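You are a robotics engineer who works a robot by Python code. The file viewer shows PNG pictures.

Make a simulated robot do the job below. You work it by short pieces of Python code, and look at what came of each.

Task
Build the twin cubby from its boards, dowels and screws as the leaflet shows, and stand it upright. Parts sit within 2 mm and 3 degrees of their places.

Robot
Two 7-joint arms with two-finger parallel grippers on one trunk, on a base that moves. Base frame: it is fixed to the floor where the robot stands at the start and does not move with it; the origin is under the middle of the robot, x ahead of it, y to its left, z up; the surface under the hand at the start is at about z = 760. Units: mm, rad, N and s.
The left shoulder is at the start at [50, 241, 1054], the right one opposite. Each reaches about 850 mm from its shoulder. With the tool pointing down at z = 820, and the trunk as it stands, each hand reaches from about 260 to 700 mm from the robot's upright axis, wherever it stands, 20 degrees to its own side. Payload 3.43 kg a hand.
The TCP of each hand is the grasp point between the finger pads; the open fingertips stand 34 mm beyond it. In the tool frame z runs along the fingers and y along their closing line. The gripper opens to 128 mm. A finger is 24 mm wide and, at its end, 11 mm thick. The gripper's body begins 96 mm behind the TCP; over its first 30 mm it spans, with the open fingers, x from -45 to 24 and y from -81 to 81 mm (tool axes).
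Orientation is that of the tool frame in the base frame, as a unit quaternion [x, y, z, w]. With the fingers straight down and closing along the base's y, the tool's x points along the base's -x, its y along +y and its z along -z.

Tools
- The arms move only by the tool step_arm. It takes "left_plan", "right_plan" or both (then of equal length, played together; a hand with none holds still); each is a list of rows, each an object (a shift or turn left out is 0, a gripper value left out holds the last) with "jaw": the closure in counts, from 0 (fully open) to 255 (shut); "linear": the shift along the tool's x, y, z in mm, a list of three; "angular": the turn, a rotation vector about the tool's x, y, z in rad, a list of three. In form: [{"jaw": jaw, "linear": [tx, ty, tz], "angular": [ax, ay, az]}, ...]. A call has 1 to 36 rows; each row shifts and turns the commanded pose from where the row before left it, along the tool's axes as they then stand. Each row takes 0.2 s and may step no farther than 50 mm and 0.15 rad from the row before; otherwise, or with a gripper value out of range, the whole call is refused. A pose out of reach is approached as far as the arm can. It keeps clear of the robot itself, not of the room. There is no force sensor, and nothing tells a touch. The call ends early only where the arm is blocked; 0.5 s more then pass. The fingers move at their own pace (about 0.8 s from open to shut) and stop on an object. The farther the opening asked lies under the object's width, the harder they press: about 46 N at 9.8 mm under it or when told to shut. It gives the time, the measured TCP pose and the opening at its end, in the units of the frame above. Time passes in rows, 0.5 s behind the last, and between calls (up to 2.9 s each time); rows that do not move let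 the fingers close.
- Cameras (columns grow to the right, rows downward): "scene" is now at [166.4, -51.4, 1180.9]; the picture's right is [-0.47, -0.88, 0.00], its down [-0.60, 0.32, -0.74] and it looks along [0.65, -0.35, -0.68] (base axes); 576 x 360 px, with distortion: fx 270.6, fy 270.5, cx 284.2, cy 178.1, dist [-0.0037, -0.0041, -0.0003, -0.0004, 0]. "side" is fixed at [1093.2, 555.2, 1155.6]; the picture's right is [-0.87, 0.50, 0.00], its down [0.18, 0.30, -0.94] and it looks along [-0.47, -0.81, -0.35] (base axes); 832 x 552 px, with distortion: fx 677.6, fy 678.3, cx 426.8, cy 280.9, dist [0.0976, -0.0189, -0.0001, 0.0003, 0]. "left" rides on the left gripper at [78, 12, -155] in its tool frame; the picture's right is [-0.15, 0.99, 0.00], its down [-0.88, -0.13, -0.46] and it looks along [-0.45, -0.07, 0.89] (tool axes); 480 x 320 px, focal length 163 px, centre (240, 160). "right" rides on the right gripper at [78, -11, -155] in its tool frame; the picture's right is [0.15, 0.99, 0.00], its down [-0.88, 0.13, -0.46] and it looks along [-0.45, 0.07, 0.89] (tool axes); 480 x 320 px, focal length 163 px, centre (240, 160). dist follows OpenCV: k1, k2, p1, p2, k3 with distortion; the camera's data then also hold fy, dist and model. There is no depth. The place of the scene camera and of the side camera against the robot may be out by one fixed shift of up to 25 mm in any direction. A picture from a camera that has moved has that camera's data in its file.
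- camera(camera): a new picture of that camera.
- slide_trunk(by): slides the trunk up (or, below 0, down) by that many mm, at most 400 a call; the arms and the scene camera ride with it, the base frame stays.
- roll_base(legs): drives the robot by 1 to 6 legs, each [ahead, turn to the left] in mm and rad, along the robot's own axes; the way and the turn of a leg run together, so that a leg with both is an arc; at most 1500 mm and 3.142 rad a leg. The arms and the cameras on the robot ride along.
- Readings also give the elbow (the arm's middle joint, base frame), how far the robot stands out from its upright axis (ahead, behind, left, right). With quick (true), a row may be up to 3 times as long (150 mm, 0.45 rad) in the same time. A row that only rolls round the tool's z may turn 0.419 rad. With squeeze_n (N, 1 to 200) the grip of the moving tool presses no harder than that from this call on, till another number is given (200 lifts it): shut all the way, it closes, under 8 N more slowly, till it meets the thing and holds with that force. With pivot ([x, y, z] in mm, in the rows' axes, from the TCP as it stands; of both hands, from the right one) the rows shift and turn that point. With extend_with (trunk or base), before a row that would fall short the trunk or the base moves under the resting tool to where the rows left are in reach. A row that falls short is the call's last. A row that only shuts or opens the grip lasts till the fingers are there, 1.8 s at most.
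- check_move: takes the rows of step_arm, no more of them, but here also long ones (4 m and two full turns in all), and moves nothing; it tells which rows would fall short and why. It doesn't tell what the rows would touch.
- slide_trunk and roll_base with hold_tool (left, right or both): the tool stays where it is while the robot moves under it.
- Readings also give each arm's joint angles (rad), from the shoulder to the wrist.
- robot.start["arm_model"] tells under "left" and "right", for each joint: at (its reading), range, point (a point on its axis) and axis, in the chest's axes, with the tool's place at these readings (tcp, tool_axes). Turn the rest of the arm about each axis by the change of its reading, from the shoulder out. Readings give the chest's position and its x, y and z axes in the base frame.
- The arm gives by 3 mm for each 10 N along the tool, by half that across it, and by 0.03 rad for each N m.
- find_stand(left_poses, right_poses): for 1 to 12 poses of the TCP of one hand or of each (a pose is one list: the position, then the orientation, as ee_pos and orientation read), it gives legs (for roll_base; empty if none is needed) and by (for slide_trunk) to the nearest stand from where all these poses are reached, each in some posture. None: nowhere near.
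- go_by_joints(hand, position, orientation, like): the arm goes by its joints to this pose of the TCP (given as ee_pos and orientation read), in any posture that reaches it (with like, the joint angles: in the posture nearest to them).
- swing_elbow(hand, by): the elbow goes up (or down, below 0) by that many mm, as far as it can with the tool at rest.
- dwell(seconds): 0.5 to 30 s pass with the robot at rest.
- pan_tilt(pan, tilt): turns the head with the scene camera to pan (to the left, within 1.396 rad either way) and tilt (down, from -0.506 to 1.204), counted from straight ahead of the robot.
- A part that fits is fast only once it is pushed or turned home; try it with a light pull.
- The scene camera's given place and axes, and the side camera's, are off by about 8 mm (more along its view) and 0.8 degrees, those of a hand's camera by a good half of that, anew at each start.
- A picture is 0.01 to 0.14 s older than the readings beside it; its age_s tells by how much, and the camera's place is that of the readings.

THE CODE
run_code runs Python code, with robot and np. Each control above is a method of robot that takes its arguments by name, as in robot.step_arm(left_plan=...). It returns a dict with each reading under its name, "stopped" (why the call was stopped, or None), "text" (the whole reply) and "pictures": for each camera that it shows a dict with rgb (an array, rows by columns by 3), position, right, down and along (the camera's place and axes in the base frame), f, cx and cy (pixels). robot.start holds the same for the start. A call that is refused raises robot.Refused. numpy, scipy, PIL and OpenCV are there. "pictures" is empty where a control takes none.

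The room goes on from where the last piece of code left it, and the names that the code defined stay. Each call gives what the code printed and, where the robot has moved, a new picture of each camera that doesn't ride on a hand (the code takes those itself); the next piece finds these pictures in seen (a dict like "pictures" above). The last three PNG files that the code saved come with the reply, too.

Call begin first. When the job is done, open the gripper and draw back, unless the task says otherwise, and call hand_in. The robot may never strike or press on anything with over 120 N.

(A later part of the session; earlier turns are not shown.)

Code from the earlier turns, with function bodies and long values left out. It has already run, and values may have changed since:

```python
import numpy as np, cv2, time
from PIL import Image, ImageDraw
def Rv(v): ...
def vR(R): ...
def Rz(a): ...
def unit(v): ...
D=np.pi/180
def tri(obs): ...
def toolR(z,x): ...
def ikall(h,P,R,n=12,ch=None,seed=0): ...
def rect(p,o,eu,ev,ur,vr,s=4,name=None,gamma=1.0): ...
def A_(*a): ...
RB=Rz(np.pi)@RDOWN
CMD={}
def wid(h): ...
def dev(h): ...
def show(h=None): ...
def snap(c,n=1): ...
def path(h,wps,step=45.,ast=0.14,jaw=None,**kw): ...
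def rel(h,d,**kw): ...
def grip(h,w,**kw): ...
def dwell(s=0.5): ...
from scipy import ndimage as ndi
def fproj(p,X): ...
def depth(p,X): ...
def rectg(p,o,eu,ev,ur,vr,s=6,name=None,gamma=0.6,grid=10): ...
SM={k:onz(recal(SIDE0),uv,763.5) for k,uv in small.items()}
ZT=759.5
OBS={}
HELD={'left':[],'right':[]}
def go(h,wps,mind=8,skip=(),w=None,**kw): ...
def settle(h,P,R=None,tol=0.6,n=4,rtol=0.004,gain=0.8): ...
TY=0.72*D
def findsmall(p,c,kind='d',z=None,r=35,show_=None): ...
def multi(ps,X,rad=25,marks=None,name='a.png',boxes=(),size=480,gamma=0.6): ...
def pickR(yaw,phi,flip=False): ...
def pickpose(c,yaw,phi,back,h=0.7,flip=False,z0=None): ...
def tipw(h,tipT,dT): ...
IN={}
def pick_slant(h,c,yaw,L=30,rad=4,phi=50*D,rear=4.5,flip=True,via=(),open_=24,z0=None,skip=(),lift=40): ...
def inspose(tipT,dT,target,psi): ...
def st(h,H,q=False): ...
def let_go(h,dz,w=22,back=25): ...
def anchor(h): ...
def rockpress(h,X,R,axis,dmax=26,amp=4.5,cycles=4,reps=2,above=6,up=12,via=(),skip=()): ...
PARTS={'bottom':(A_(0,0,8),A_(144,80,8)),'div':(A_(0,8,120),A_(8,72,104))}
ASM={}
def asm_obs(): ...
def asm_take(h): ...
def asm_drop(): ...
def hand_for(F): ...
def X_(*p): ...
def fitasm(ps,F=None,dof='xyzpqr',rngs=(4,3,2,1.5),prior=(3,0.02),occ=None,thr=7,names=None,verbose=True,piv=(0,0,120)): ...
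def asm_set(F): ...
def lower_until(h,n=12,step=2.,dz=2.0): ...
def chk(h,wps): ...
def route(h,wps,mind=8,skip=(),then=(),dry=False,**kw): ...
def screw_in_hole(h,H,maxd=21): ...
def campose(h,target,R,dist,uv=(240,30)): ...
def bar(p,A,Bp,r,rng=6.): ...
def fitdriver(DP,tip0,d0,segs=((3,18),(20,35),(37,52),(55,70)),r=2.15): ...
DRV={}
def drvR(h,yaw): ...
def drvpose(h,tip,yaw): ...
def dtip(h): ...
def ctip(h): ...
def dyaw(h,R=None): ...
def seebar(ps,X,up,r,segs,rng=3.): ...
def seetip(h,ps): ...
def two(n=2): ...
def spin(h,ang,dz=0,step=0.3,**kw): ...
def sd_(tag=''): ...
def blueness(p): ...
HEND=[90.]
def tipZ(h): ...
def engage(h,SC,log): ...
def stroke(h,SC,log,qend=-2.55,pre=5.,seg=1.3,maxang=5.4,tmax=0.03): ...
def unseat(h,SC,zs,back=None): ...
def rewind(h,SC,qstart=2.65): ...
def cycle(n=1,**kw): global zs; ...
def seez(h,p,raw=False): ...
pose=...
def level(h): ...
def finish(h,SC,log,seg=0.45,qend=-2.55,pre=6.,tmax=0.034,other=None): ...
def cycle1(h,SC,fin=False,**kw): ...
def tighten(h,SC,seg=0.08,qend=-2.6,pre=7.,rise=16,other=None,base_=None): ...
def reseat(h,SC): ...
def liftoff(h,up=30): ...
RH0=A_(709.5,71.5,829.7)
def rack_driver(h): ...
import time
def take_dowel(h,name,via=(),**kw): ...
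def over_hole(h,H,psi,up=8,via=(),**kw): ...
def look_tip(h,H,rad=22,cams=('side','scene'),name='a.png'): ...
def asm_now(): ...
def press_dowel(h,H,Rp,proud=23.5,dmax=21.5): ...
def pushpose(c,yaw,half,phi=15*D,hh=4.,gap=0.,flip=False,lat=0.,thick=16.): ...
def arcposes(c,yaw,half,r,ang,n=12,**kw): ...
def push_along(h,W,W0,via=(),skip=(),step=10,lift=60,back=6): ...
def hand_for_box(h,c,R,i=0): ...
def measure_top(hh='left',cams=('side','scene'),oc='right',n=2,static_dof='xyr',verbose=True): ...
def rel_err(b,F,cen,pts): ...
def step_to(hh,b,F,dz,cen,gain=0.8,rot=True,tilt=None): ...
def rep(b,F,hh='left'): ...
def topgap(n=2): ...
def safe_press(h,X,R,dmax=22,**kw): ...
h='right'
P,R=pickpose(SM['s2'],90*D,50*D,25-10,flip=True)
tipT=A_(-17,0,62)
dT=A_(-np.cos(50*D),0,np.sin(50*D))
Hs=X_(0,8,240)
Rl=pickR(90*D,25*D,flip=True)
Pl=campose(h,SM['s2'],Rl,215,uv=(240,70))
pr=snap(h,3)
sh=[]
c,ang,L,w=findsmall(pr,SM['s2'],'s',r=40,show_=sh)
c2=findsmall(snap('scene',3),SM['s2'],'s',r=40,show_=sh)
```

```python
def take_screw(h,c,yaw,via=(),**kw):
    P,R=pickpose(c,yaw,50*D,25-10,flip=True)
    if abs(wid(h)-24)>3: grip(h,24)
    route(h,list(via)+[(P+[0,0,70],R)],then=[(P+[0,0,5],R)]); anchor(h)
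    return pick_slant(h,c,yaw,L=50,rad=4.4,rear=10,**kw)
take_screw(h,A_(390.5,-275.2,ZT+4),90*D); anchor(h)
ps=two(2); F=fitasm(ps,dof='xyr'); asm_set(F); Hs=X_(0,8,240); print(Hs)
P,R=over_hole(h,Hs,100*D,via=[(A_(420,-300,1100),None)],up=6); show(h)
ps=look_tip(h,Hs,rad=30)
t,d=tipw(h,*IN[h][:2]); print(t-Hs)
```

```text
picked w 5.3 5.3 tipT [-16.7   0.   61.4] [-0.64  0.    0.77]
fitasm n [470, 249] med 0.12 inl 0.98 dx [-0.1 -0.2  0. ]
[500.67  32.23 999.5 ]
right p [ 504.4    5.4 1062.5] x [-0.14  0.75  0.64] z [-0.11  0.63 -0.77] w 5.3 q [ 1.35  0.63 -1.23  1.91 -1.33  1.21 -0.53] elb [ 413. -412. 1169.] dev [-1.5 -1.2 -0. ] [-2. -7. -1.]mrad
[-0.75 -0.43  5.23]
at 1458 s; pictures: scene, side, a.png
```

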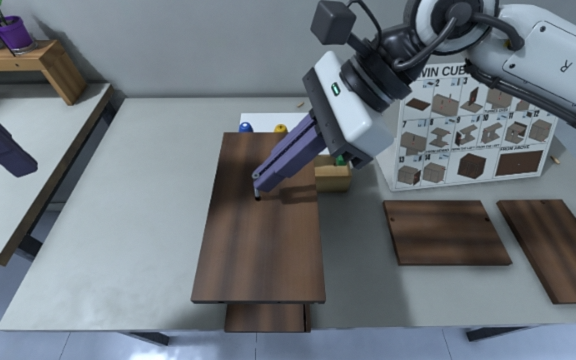

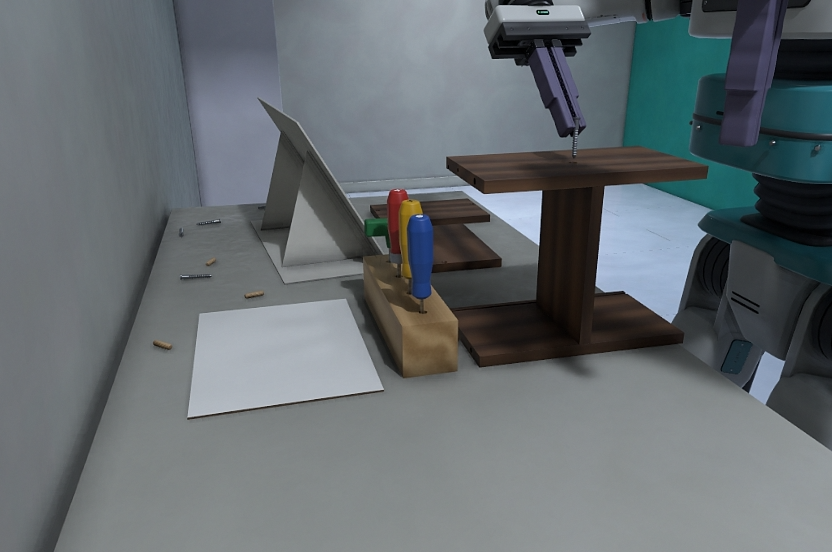

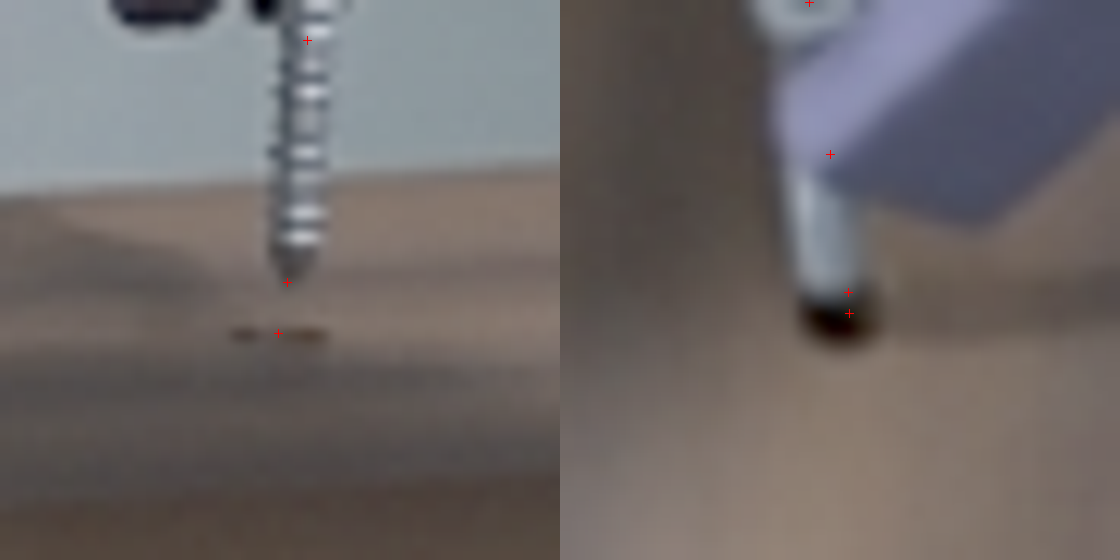

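```python
anchor(h); r=screw_in_hole(h,Hs+[0.3,-0.6,0]); print(r); e=st(h,Hs)
ps=look_tip(h,Hs,rad=40)
```

```text
[[0.3, 1.4, 0.5, -1.3], [0.1, -0.6, -1.2, -0.8], [-0.3, 0.6, -3.8, -1.2], [0.3, -0.2, -5.7, -0.9], [-1.1, 0.3, -5.6, 1.3], [-0.4, -1.6, -9.2, -0.1], [-0.4, -0.0, -9.8, 1.6], [-0.3, -0.5, -13.6, 0.0], [0.2, -0.4, -15.8, 0.0], [0.3, 0.5, -18.3, -0.3], [-0.2, 0.4, -17.8, 2.2], [0.7, 0.4, -19.2, 3.0]]
(array([  0.67,   0.39, -19.16]), np.float64(3.000000000000682))
tip-H [  1.   -0.2 -19.2] dev [0.2 0.5 4. ] [ 8.  0. -0.] w 5.3
at 1465 s; pictures: scene, side, a.png
```

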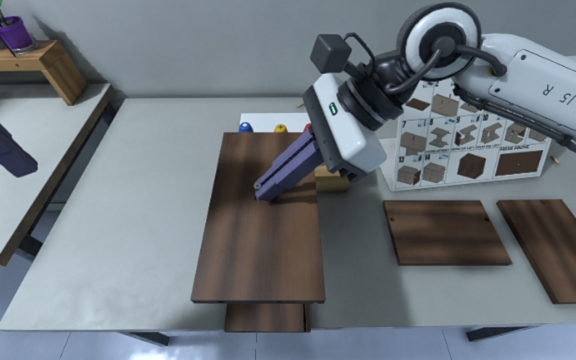

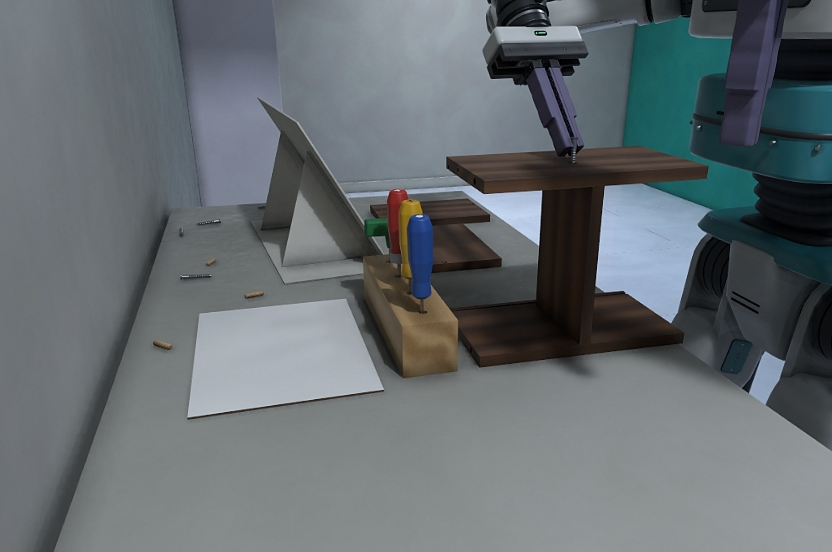

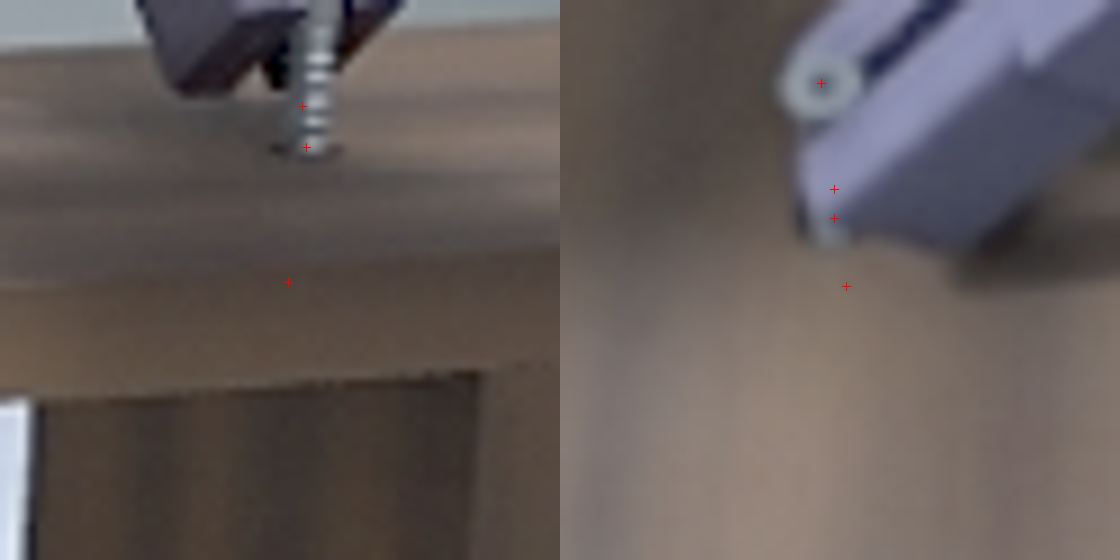

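```python
let_go(h,3.); anchor(h); OBS['screw']=(Hs+[0,0,15],np.eye(3),A_(5,5,16))
go(h,[(CMD[h][0]+[0,-150,40],None)]); grip(h,50)
Rh=toolR([0,1,0],[0,0,-1]); Ph=X_(0,-14,122); print(Ph)
for q,e,m,el in ikall(h,Ph,Rh,n=12): print('  ',q.round(2),round(m,2),el.round(0))
Rf=toolR([0,1,0],[1,0,0])
route(h,[(A_(470,-200,1000),Rh),(Ph+[0,-110,6],Rh)],then=[(Ph,Rh),(Ph+[-30,0,100],Rh),(Ph+[-30,0,100],Rf)]); anchor(h); show(h)
ps=two(2); F=fitasm(ps,dof='xyr'); asm_set(F); print(F[0])
multi(ps,Hs+[0,0,15],28,marks=[Hs,Hs+[0,0,30.6]],name='b.png',size=500)
multi(ps,A_(709,71,900),75,marks=[RH0,A_(709.5,71.5,955)],name='a.png',size=600)
```

```text
[500.7   10.23 881.5 ]
   [ 0.1   0.18 -0.27  1.47  1.78 -1.33 -1.62] 0.58 [ 210. -293.  916.]
   [ 1.12  0.61 -2.08  1.47  0.55  0.86  0.43] 0.49 [ 393. -409. 1094.]
   [ 1.09  0.62 -2.03  1.47 -2.65 -0.85 -2.68] 0.22 [ 388. -411. 1089.]
Traceback (most recent call last):
  File "code149", line 6, in <module>
    route(h,[(A_(470,-200,1000),Rh),(Ph+[0,-110,6],Rh)],then=[(Ph,Rh),(Ph+[-30,0,100],Rh),(Ph+[-30,0,100],Rf)]); anchor(h); show(h)
    ~~~~~^^^^^^^^^^^^^^^^^^^^^^^^^^^^^^^^^^^^^^^^^^^^^^^^^^^^^^^^^^^^^^^^^^^^^^^^^^^^^^^^^^^^^^^^^^^^^^^^^^^^^^
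Stop: [('right hand would fall short: row 8, 9, 10, 11, 12, 13, 14, 15, 16, 17, 18, 19, 20, 21, 22 (row 8: joint 6, 7 at its end (1 is at the shoulder); short by 4.0 mm and 0.07 r', {'S1': (8.0, 'cam', 6)}), ('every row is in reach', {'S1': (8.0, 'cam', 6)})]
at 1469 s; pictures: scene, side
```

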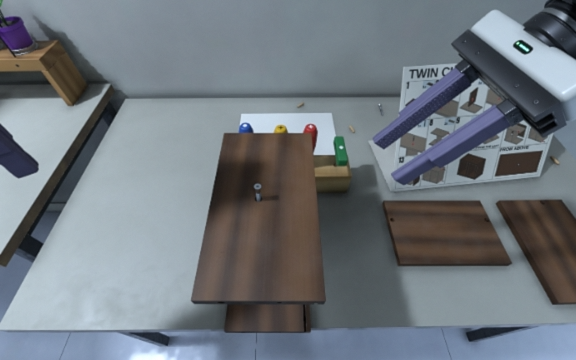

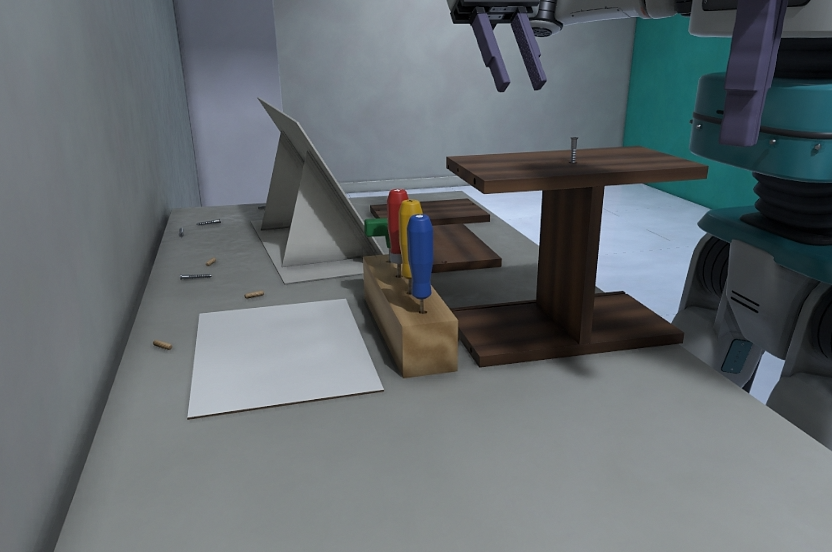

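```python
route(h,[(A_(470,-200,1000),Rh),(Ph+[0,-100,18],Rh)],then=[(Ph,Rh),(Ph+[-30,0,100],Rh),(Ph+[-30,0,100],Rf)]); anchor(h); show(h)
ps=two(2); F=fitasm(ps,dof='xyr'); asm_set(F); print(F[0])
Ph=X_(0,-14,122); Rh=F[1]@Rh
go(h,[(Ph+[0,-45,10],Rh),(Ph+[0,-3,2],Rh)],mind=6,step=20); settle(h,Ph,Rh,tol=0.8); anchor(h)
print('w',grip(h,0)); ASM['rest']=True; asm_take(h); show(h)
ps=two(2)
multi(ps,Hs+[0,0,15],28,marks=[Hs,Hs+[0,0,30.6]],name='b.png',size=500)
multi(ps,A_(709,71,900),75,marks=[RH0,A_(709.5,71.5,955)],name='a.png',size=600)
```

```text
right p [500.6 -90.2 900. ] x [-0.01  0.   -1.  ] z [-0.  1.  0.] w 49.9 q [ 0.77  0.89 -1.51  1.48 -0.05  1.    0.85] elb [ 302. -472. 1075.] dev [0. 0. 0.] [0. 0. 0.]mrad
fitasm n [458, 253] med 0.11 inl 0.98 dx [-0.  0. -0.]
[500.68  24.23 759.5 ]
w 15.8
right p [500.   10.7 881. ] x [ 0. -0. -1.] z [-0.  1. -0.] w 15.8 q [ 0.76  0.68 -1.51  1.47 -0.07  0.79  0.84] elb [ 333. -423. 1033.] dev [-0.3  0.   0. ] [-3. -3.  1.]mrad
at 1480 s; pictures: scene, side, b.png, a.png
```

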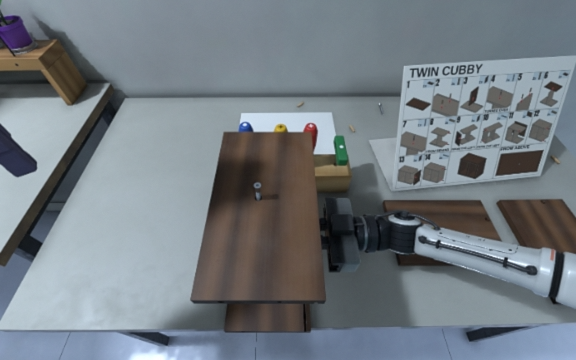

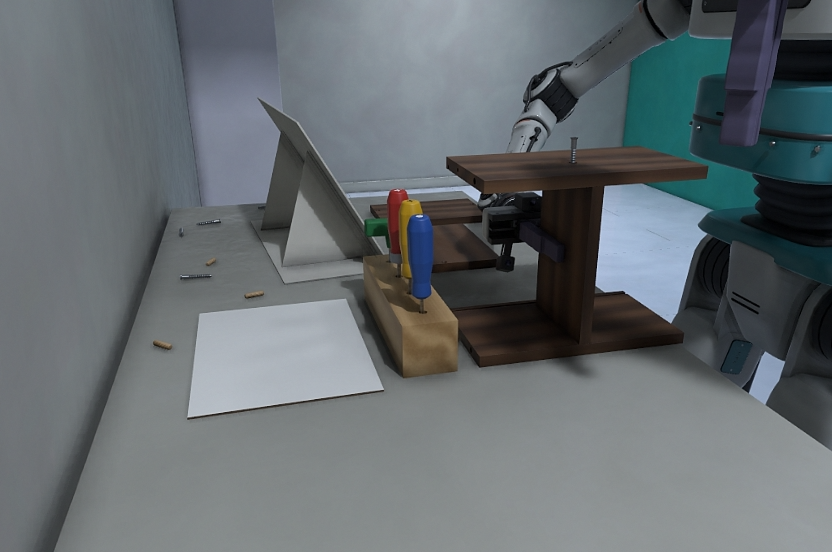

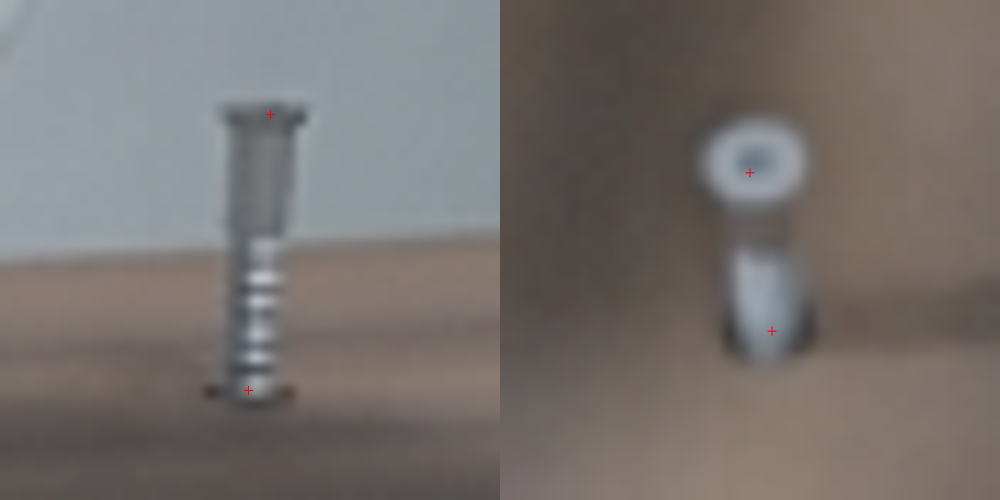

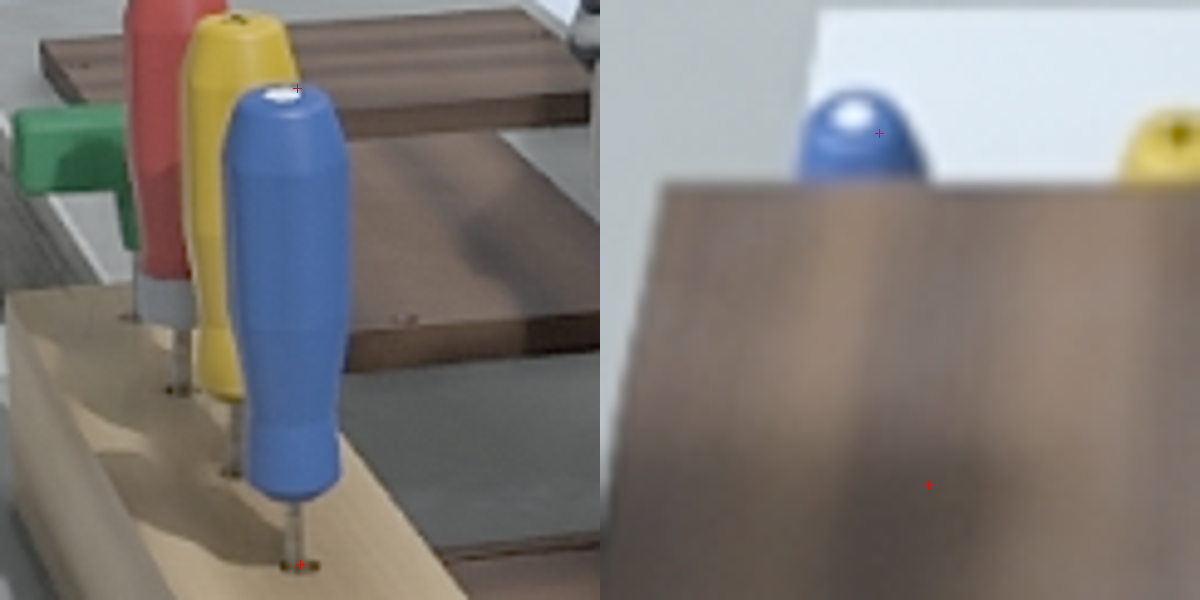

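```python
def place_asm(F,h='right',lift=8,via=(),mind=2,**kw):
    ASM['rest']=False; anchor(h); P,R=hand_for(F)
    rel(h,(0,0,lift),step=4); go(h,list(via)+[(P+[0,0,lift],R)],mind=mind,**kw); settle(h,P+[0,0,5],R,tol=1.0,n=2)
    d=lower_until(h,9,2.,2.0); rel(h,(0,0,max(0,d-1.0))); ASM['rest']=True; ASM['F']=F
    ps=two(2); Fm=fitasm(ps,F=F,dof='xyzpqr',prior=(3,0.02)); asm_set(Fm); print('F',Fm[0].round(1),(vR(Fm[1]@F[1].T)/D).round(2),'dev',dev(h)[0].round(1)); return ps
OBS.pop('screw')
ps=place_asm((A_(478,24,ZT),Rz(0)),step=8)
def bluetop(ps,X0=A_(712,74,955)):
    ob=[]
    for p in ps:
        u=fproj(p,X0); r=int(16*p['f']/depth(p,X0))+1; x0,y0=int(u[0])-r,int(u[1])-r
        im=p['rgb'][y0:y0+2*r+1,x0:x0+2*r+1].astype(float); bl=(im[...,2]-im[...,0]>35); fill=ndi.binary_fill_holes(ndi.binary_closing(bl,iterations=1,border_value=0)|bl)
        hull=np.zeros(bl.shape,np.uint8); cv2.fillConvexPoly(hull,cv2.convexHull(np.argwhere(bl)[:,::-1].astype(np.int32)),1)
        m=ndi.binary_erosion(hull>0,border_value=1); w=np.clip(im[...,0]-np.percentile(im[...,0][m],50)-40,0,None)*m
        yy,xx=np.mgrid[:w.shape[0],:w.shape[1]]; ob.append((p,(x0+(w*xx).sum()/w.sum(),y0+(w*yy).sum()/w.sum())))
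    return tri(ob)
T,rs_=bluetop(ps); print(T,rs_)
multi(ps,T,25,marks=[T],name='a.png',size=400)
```

```text
fitasm n [470, 254] med 0.10 inl 0.98 dx [-0.7  1.   0.2  0.1 -0.  -0.2]
F [477.4  25.1 759.7] [ 0.07 -0.03 -0.13] dev [-0.4  1.7  1.2]
[714.63  78.2  955.99] [array([-0.8 , -0.78]), array([-0.2,  0.6])]
at 1488 s; pictures: scene, side, a.png
```

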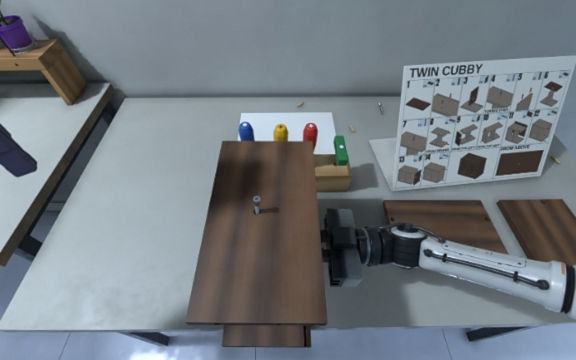

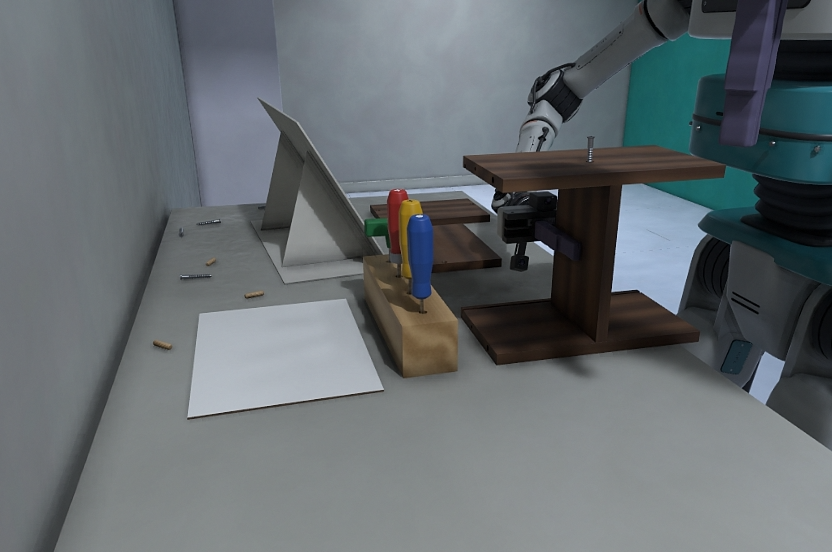

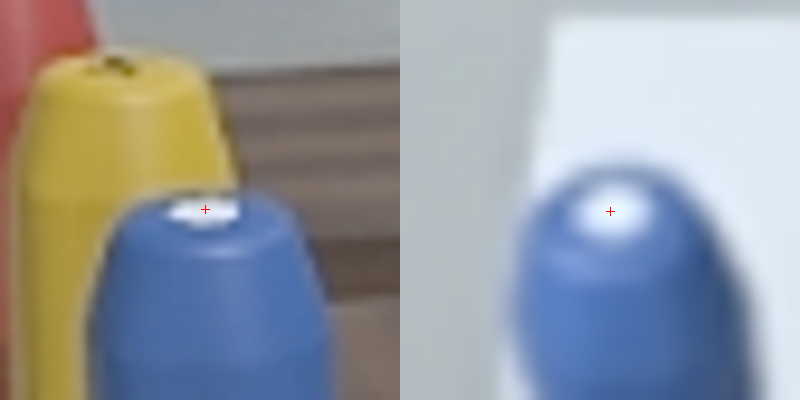

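```python
Hs=X_(0,8,240); OBS['screw']=(Hs+[0,0,15],np.eye(3),A_(5,5,16))
for z in(1175,1142):
    for q,e,m,el in ikall('left',A_(Hs[0],Hs[1],z),Rz(90*D)@RB,n=12): print(z,q.round(2),round(m,2),el.round(0))
h='left'; anchor(h)
def take_blue(h,T,zg=910.,via=(),yaw=np.pi/2+TY):
    lean=(T-RH0)[:2]; B=RH0+A_(*(unit(lean)*min(2.2,np.linalg.norm(lean)*0.3)),0); up=unit(T-B)
    R=Rv(np.cross([0,0,1],up))@Rz(yaw)@RB; P=B+up*(zg-B[2])/up[2]
    OBS.pop('blue',None); grip(h,54)
    route(h,list(via)+[(P+up*125,R)],then=[(P,R)],mind=10); settle(h,P+up*125,R,tol=1.0,n=2); anchor(h)
    go(h,[(P+up*85,R)],mind=5); settle(h,P+up*85,R,tol=0.8,n=3); anchor(h)
    go(h,[(P,R)],mind=5,step=20); settle(h,P,R,tol=0.8,n=3); anchor(h)
    w=grip(h,0); print('w',w,dev(h)); return P,R,up
P,R,up=take_blue(h,A_(715,78.2,955.5),via=[(A_(600,300,1100),None)]); show(h)
ps=two(1); multi(ps,A_(713,76,900),80,name='a.png',size=500)
```

```text
1175 [ 2.12  0.35 -1.57  1.75  2.11 -1.66 -0.14] 0.34 [ 419.  325. 1373.]
1142 [ 2.04  0.36 -1.57  1.81  2.04 -1.63 -0.1 ] 0.38 [ 429.  329. 1352.]
w 27.5 (array([ 0.32, -0.01, -0.5 ]), array([-0.,  0., -0.]))
left p [712.1  77.  910.5] x [-0.01  1.   -0.03] z [-0.03 -0.04 -1.  ] w 27.5 q [ 1.42  0.11 -1.52  0.76  1.49 -1.48 -0.91] elb [ 472.  253. 1176.] dev [ 0.3 -0.  -0.5] [-0.  0. -0.]mrad
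at 1506 s; pictures: scene, side, a.png
```

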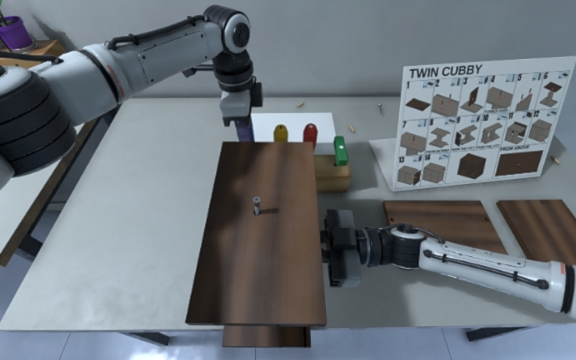

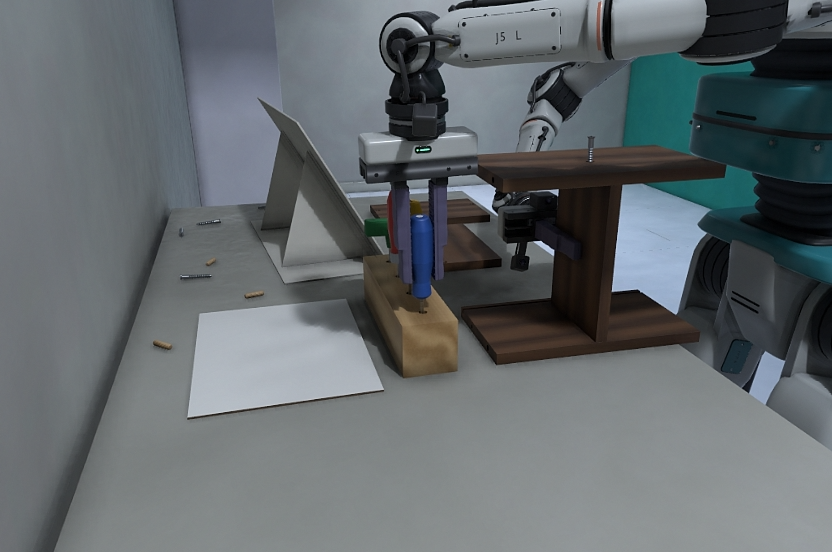

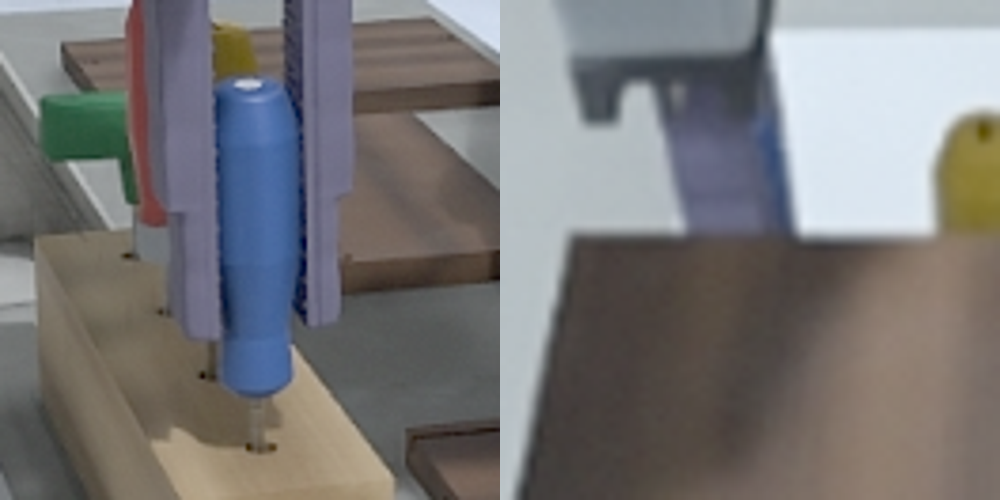

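```python
anchor(h); path(h,[(CMD[h][0]+up*85,None)],step=15)
I3=np.eye(3); DBOX=[(A_(0,0,5),I3,A_(15,13,50)),(A_(0,0,100),I3,A_(4,4,46))]; HELD[h]=list(DBOX)
DRV[h]=(A_(0,0,145.),A_(0,0,1.))
def calib_driver(h,tip,yaws=(90,160,240,0),via=()):
    DP=[]
    P,R=drvpose(h,tip,yaws[0]*D); route(h,list(via)+[(P,R)],mind=8); anchor(h); y0=yaws[0]
    for y in yaws:
        if y!=y0: spin(h,(y-y0)*D,step=0.35); y0=y
        dwell(0.5); DP.append((pose(h),snap('side',2),snap('scene',2)))
    DRV[h]=fitdriver(DP,*DRV[h]); print(DRV[h]); return DP
DP=calib_driver(h,Hs+[0,0,48],yaws=(60,-30,130,220),via=[(A_(705,100,1200),None)]); show(h)
print([round(float(seez(h,d[1],raw=True)),1) for d in DP[-1:]],HEND)
ps=two(2); t=dtip(h); multi(ps,t+[0,0,20],60,marks=[t,t+[0,0,40],t+[0,0,86.3],Hs+[0,0,31]],name='a.png',size=600)
```

```text
driver [-1.47  0.36 -0.79  1.54  0.06  0.12] res 0.7 [[0.2, 0.4, 0.5, -1.3, -0.0, -0.3, -0.7, 2.2], [0.6, 0.5, 0.3, -2.1, 0.2, 0.2, -0.6, 1.8], [-0.1, 0.2, -0.6, -0.6, -0.5, -0.6, -0.6, 2.6], [0.1, -0.1, -0.5, 0.3, -0.3, -0.5, 1.7, 2.6]]
(array([ -1.47,   0.36, 145.  ]), array([-0.01,  0.02,  1.  ]))
left p [ 478.4   33.5 1193.2] x [-0.76 -0.64  0.  ] z [-0.   -0.01 -1.  ] w 27.3 q [ 2.52  0.27 -2.    1.71  2.46 -1.41  1.86] elb [ 348.  302. 1458.] dev [ 2.9 -0.5 -5. ] [-4.  0. -1.]mrad
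[86.8] [86.28650438785553]
at 1528 s; pictures: scene, side, a.png
```

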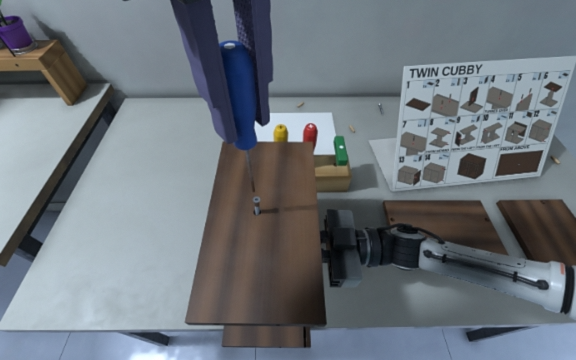

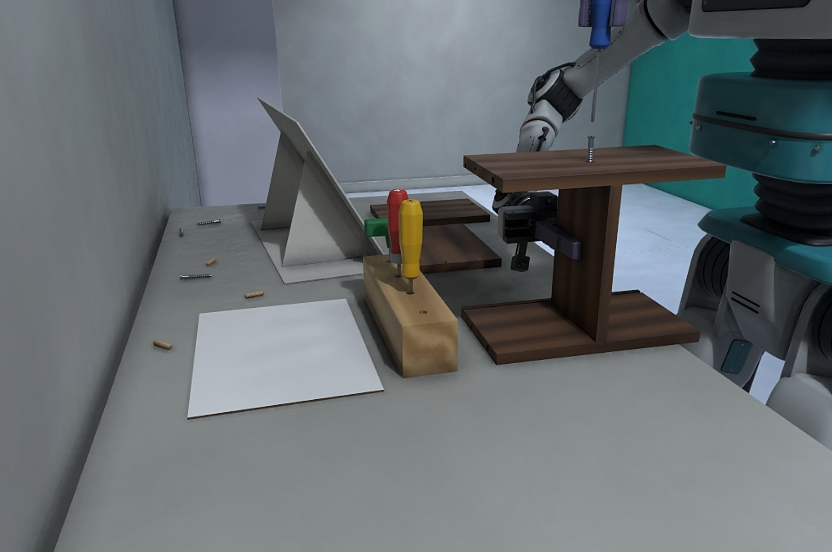

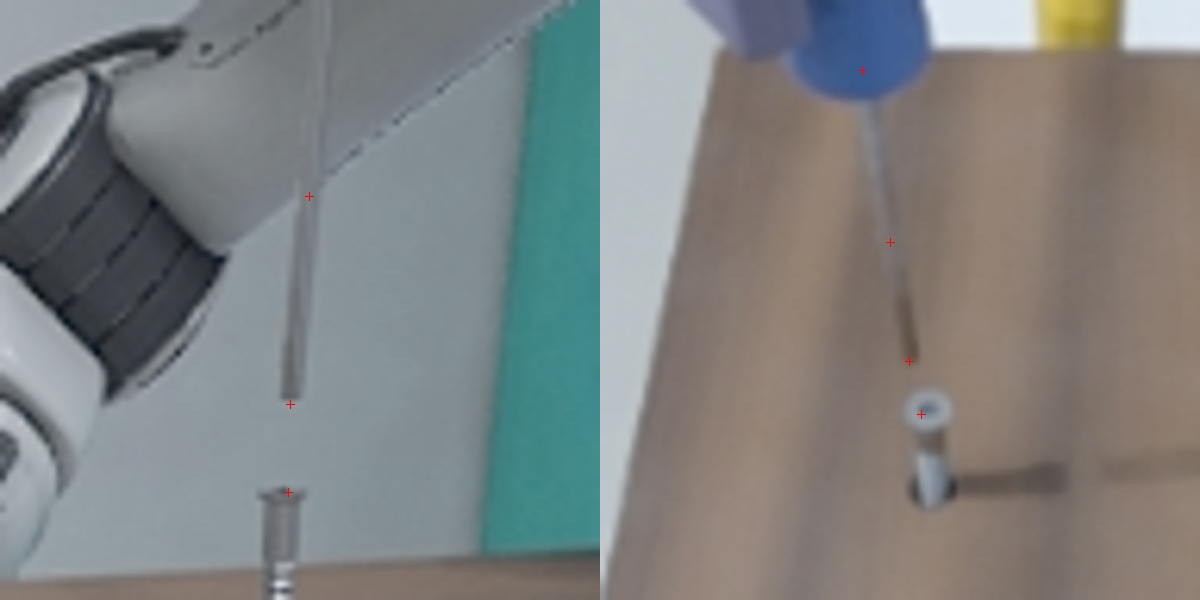

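```python
DRV[h]=fitdriver(DP,*DRV[h],segs=((3,16),(17,30),(31,44))); print(DRV[h])
def seehead(ps,H,zh,show_=True):
    X=A_(H[0],H[1],zh); sd,sc=ps
    for it in range(2):
        im=rect(sc,X,(1,0,0),(0,1,0),(-9,9),(-9,9),8).astype(float); f=im[...,2]/(im[...,0]+1)
        yy,xx=np.mgrid[:f.shape[0],:f.shape[1]]; U=-9+xx/8; V=9-yy/8; f=f-np.median(f); best=(-1e9,0,0)
        for du in np.arange(-3,3.01,.2):
            for dv in np.arange(-3,3.01,.2):
                r=np.hypot(U-du,V-dv); ring=(r>2.6)&(r<4.6); out=(r>5.4)&(r<6.6)
                g=im[...,2]; s=g[ring].mean()-0.6*g[out].mean()-0.4*g[r<1.6].mean()
                if s>best[0]: best=(s,du,dv)
        Xs=X+A_(best[1],best[2],0)
        uv,n,q=bar(sd,Xs-[0,0,11],Xs-[0,0,3],3.5,3); m=Xs-[0,0,7]; u0=fproj(sd,m)
        a=A_((fproj(sd,m+A_(1,0,0))-u0)@n,(fproj(sd,m+A_(0,1,0))-u0)@n); d=a*((uv-u0)@n)/(a@a)
        X=Xs+A_(*d*0.7,0)
    print('head',X.round(1),'scene only',Xs.round(1),'off hole',(X-H).round(1))
    if show_: multi(ps,X,12,marks=[X],name='b.png',size=400)
    return X
Xh=seehead(ps,Hs,Hs[2]+30.8)
SC=dict(xy=Xh[:2].copy(),zh=Xh[2],H=Hs.copy(),pitch=3.0)
anchor(h); P,R=drvpose(h,Xh+[0,0,8],(220+20)*D); go(h,[(P,R)],mind=3); anchor(h); show(h)
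log=[]; ok,z=engage(h,SC,log); print(ok,log)
```

```text
driver [-1.27 -0.1   0.07 -0.68 -0.12  0.31] res 0.2 [[0.2, 0.1, 0.0, -0.0, -0.1, 0.0], [0.3, 0.3, 0.3, 0.4, 0.4, 0.1], [-0.2, -0.1, -0.2, -0.3, -0.4, -0.5], [-0.3, -0.2, -0.3, 0.1, -0.1, 0.3]]
(array([ -1.27,  -0.1 , 145.  ]), array([ 0.  , -0.01,  1.  ]))
head [ 478.    31.8 1030.5] scene only [ 478.7   31.4 1030.5] off hole [ 0.7 -1.  30.8]
left p [ 478.4   31.2 1184.6] x [-0.5  -0.87 -0.  ] z [-0.01  0.   -1.  ] w 27.3 q [ 2.51  0.26 -2.01  1.72  2.46 -1.39  2.21] elb [ 350.  299. 1456.] dev [0. 0. 0.] [0. 0. 0.]mrad
True ['e[-0.1  0.1] z-0.3', 'tries 2 z-3.2']
at 1536 s; pictures: scene, side, b.png
```

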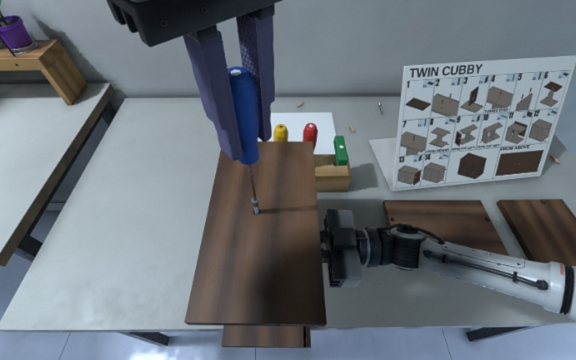

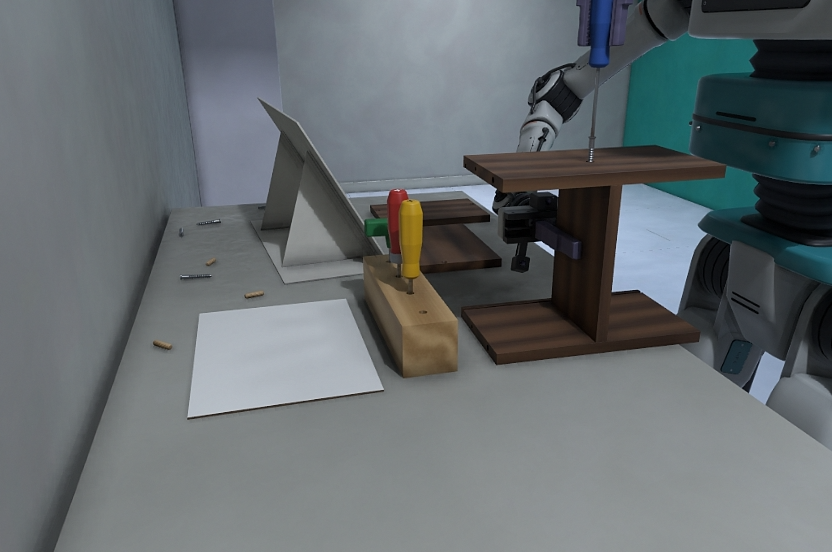

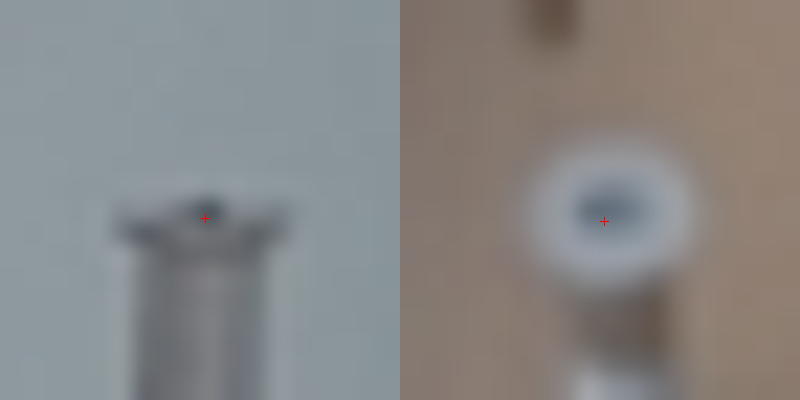

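```python
t0=time.time(); log=[]
tot,z0,zs,t=stroke(h,SC,log,tmax=0.065); SC['xy']=SC['xy']*0.4+t[:2]*0.6; SC['zh']=zs+2.6; print(log,'head %.1f'%(SC['zh']-SC['H'][2]))
for i in range(2): cycle1(h,SC,tmax=0.065)
print(time.time()-t0); show()
```

```text
['turn 275 sink 2.5 tq [8, 11, 5, 11]'] head 27.6
['e[-0.5 -0. ] z-2.5', 'tries 0 z-2.5', 'turn 242 sink 2.1 tq [7, 10, 6, 12]'] head 25.7 [476.8  32.2]
['e[-0.3  0.4] z-2.4', 'tries 0 z-2.4', 'turn 243 sink 2.1 tq [13, 16, 12, 18]'] head 23.7 [476.5  32.2]
141.22312831878662
left p [ 477.    32.6 1166.4] x [ 0.62 -0.78  0.  ] z [ 0. -0. -1.] w 26.8 q [ 1.93  0.34 -1.37  1.77  1.97 -1.8  -2.53] elb [ 443.  320. 1325.] dev [-1.9 -0.2  6. ] [ 1. -9. 18.]mrad
right p [476.6  11.3 884. ] x [ 0.    0.02 -1.  ] z [0.01 1.   0.02] w 15.9 q [ 0.7   0.71 -1.51  1.55 -0.05  0.75  0.78] elb [ 319. -433. 1029.] dev [-1.6  1.4  2.5] [24.  1. -8.]mrad
t 1592.5 base [113.17  -4.8   -0.01] chestz 1217.5 stopped None
at 1593 s; pictures: scene, side
```

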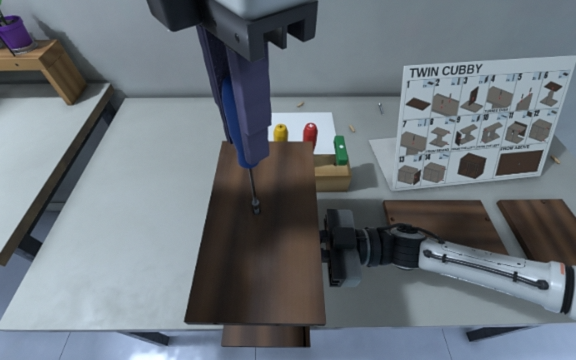

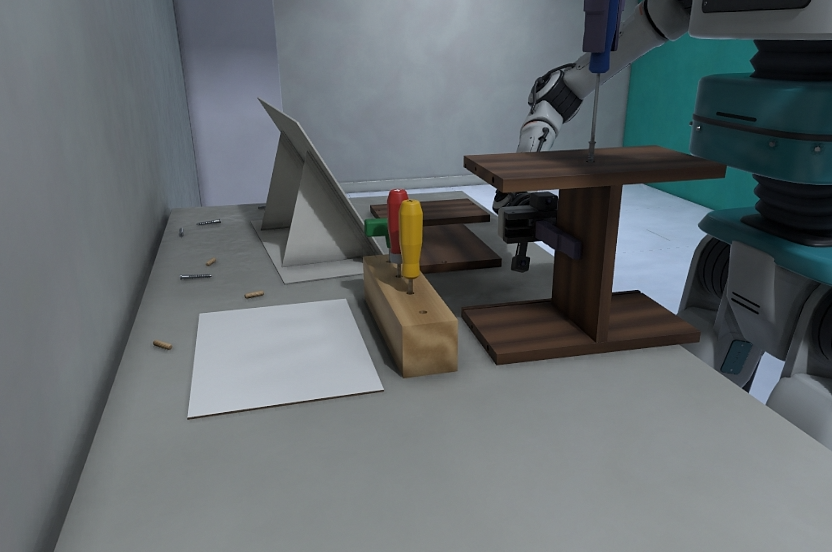

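```python
t0=time.time()
for i in range(5): cycle1(h,SC,tmax=0.065)
print(time.time()-t0); show('right')
F=fitasm(two(1),prior=(3,0.02)); print(F[0].round(1),(vR(F[1])/D).round(2))
```

```text
['e[-0.3 -0.1] z-2.5', 'tries 0 z-2.5', 'turn 242 sink 2.2 tq [15, 8, 9, 9]'] head 21.6 [476.5  32.2]
['e[-0.   0.6] z-2.4', 'tries 0 z-2.4', 'turn 243 sink 2.1 tq [18, 22, 19, 19]'] head 19.7 [476.7  32.4]
['e[-0.2 -0.4] z-2.4', 'tries 0 z-2.4', 'turn 243 sink 2.2 tq [19, 14, 14, 18]'] head 17.6 [476.6  32.3]
['e[-0.4 -0.2] z-2.3', 'tries 0 z-2.3', 'turn 242 sink 2.4 tq [19, 16, 18, 18]'] head 15.5 [476.6  32.2]
['e[-0.2  0.3] z-2.3', 'tries 0 z-2.3', 'turn 243 sink 2.0 tq [24, 16, 21, 24]'] head 13.6 [476.7  32.4]
317.44022393226624
right p [476.5  11.1 884.1] x [ 0.    0.02 -1.  ] z [0.01 1.   0.02] w 16.0 q [ 0.7   0.72 -1.51  1.56 -0.05  0.74  0.78] elb [ 320. -434. 1030.] dev [-1.6  1.2  2.6] [ 19.   2. -15.]mrad
fitasm n [450, 240] med 0.10 inl 0.99 dx [-0.5  0.2 -0.2  0.  -0.  -1.1]
[476.9  25.4 759.5] [ 0.09 -0.03 -0.74]
at 1707 s; pictures: scene, side
```

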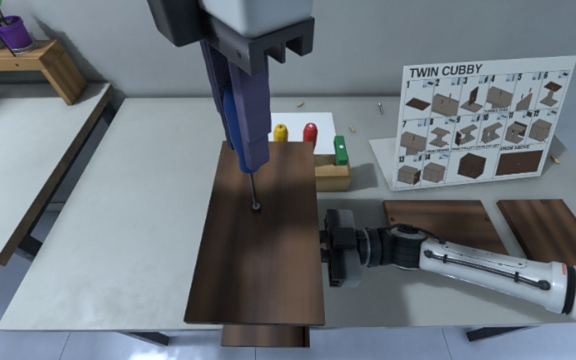

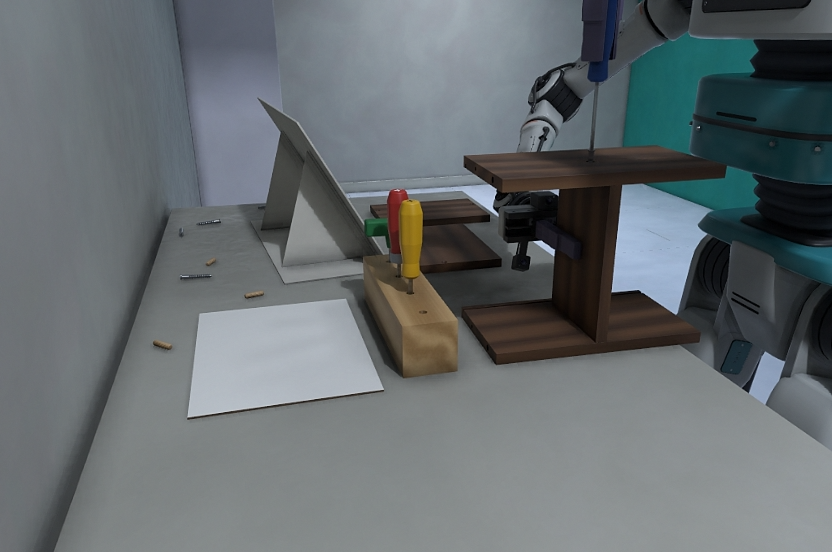

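```python
t0=time.time()
while SC['zh']-SC['H'][2]>3.4 and time.time()-t0<420: cycle1(h,SC,tmax=0.065)
print(time.time()-t0,wid(h))
```

```text
['e[0.2 0.4] z-2.4', 'tries 0 z-2.4', 'turn 243 sink 2.3 tq [23, 25, 24, 25]'] head 11.5 [476.7  32.5]
['e[0.3 0.3] z-2.0', 'tries 0 z-2.0', 'turn 244 sink 2.2 tq [26, 24, 31, 28]'] head 9.5 [476.8  32.6]
['e[-0.5 -0.9] z-2.4', 'tries 0 z-2.4', 'turn 243 sink 2.1 tq [31, 30, 35, 32]'] head 7.4 [476.7  32.7]
['e[-0.5  0.3] z-2.4', 'tries 0 z-2.4', 'turn 243 sink 2.5 tq [34, 31, 32, 33]'] head 5.2 [476.8  32.7]
['e[0.6 0. ] z-2.3', 'tries 0 z-2.3', 'turn 243 sink 2.0 tq [34, 35, 32, 36]'] head 3.4 [476.6  32.6]
335.6376655101776 26.7
at 1825 s; pictures: scene, side
```

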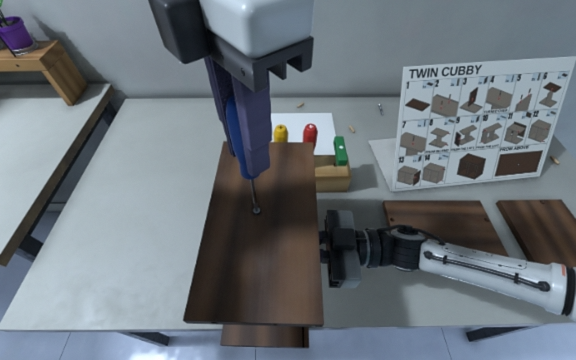

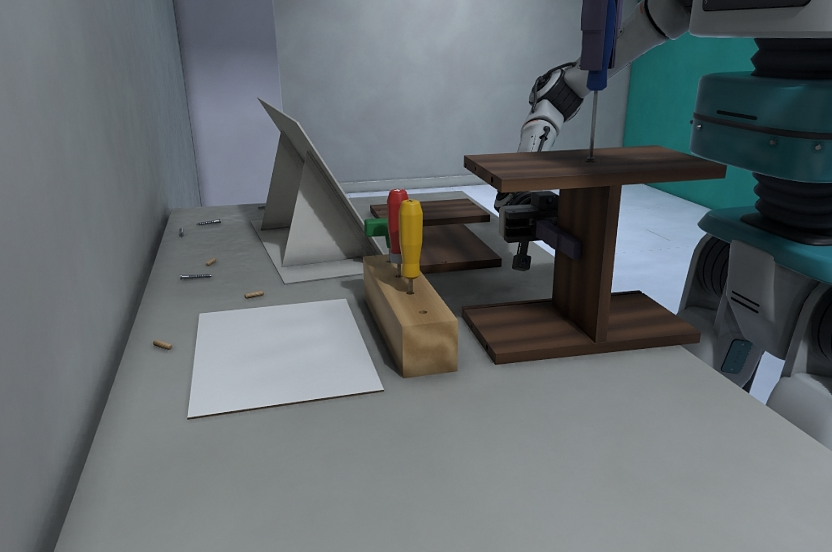

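```python
cycle1(h,SC,tmax=0.055)
reseat(h,SC); done=tighten(h,SC,other='right',base_=42)
if not done:
    reseat(h,SC); done=tighten(h,SC,other='right',base_=42)
```

```text
['e[-0.2  0.3] z-2.4', 'tries 0 z-2.4', 'turn 245 sink 2.2 tq [39, 39, 39, 43]'] head 1.5 [476.7  32.7]
['e[ 0.8 -0.8] z-2.3', 'tries 0 z-2.3']
w 26.7 26.8 tq [46, 46, 39, 46, 40, 43, 44, 37, 38, 41, 43, 36, 40, 39, 43, 45, 48, 39, 45, 40, 45, 48, 43, 43, 44, 47, 44, 38, 45, 47, 41, 51, 46, 41, 46, 43, 45, 49, 47, 48, 42, 48, 44, 51, 43, 47, 48, 44, 50, 44, 47, 42, 48] other [-24, -24, -23, -26, -24, -25] z [-0.33, -0.7, -1.07, -1.51, -1.93, -2.34] head -0.62 False
['e[ 0.3 -0.2] z-2.5', 'tries 0 z-2.5']
w 26.8 26.8 tq [46, 42, 49, 50, 41, 48, 43, 49, 42, 40, 42, 48, 43, 47, 45, 42, 43, 49, 43, 48, 51, 59] other [-20, -22, -20, -23, -22, -24] z [-0.19, -0.69] head -1.19 True
at 1927 s; pictures: scene, side
```

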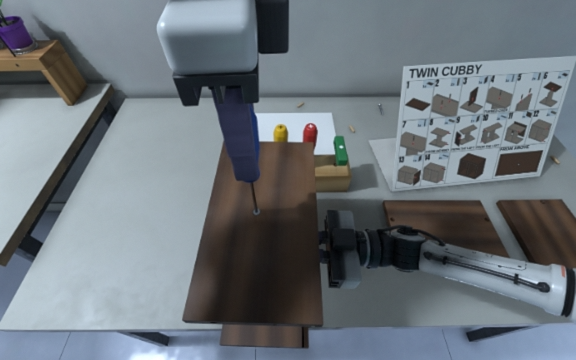

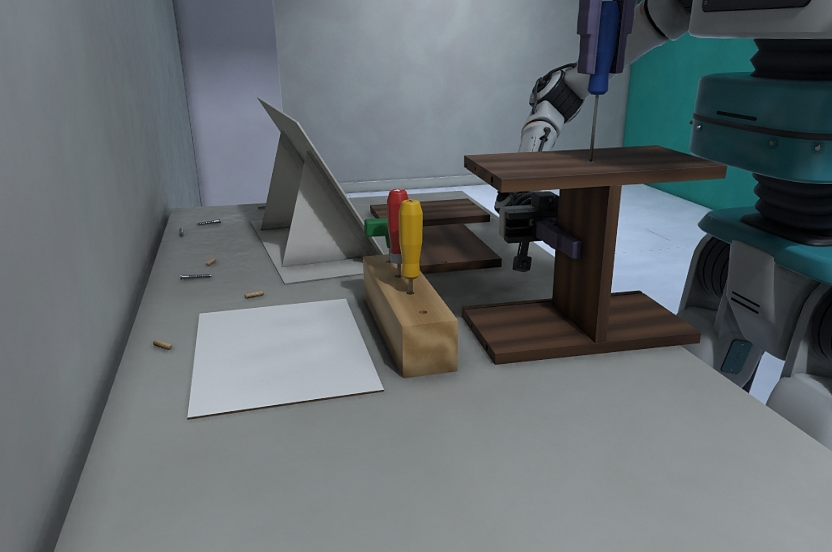

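```python
def confirm(h,n=3,seg=0.04,lim=62):
    out=[]; w0=wid(h)
    for i in range(n):
        spin(h,-seg,step=0.1); out.append((round(dev(h)[1][2]*1000),wid(h)))
        if out[-1][0]>lim or wid(h)>w0+0.7: break
    print(out)
confirm(h); liftoff(h); OBS.pop('screw',None)
ps=two(3); F=fitasm(ps,dof='xyr'); asm_set(F); Hs=X_(0,8,240); multi(ps,Hs,16,marks=[Hs],name='a.png',size=500)
```

```text
[(60, 26.9), (63, 27.2)]
fitasm n [464, 236] med 0.12 inl 0.97 dx [ 0.4  1.2 -1. ]
at 1931 s; pictures: scene, side, a.png
```

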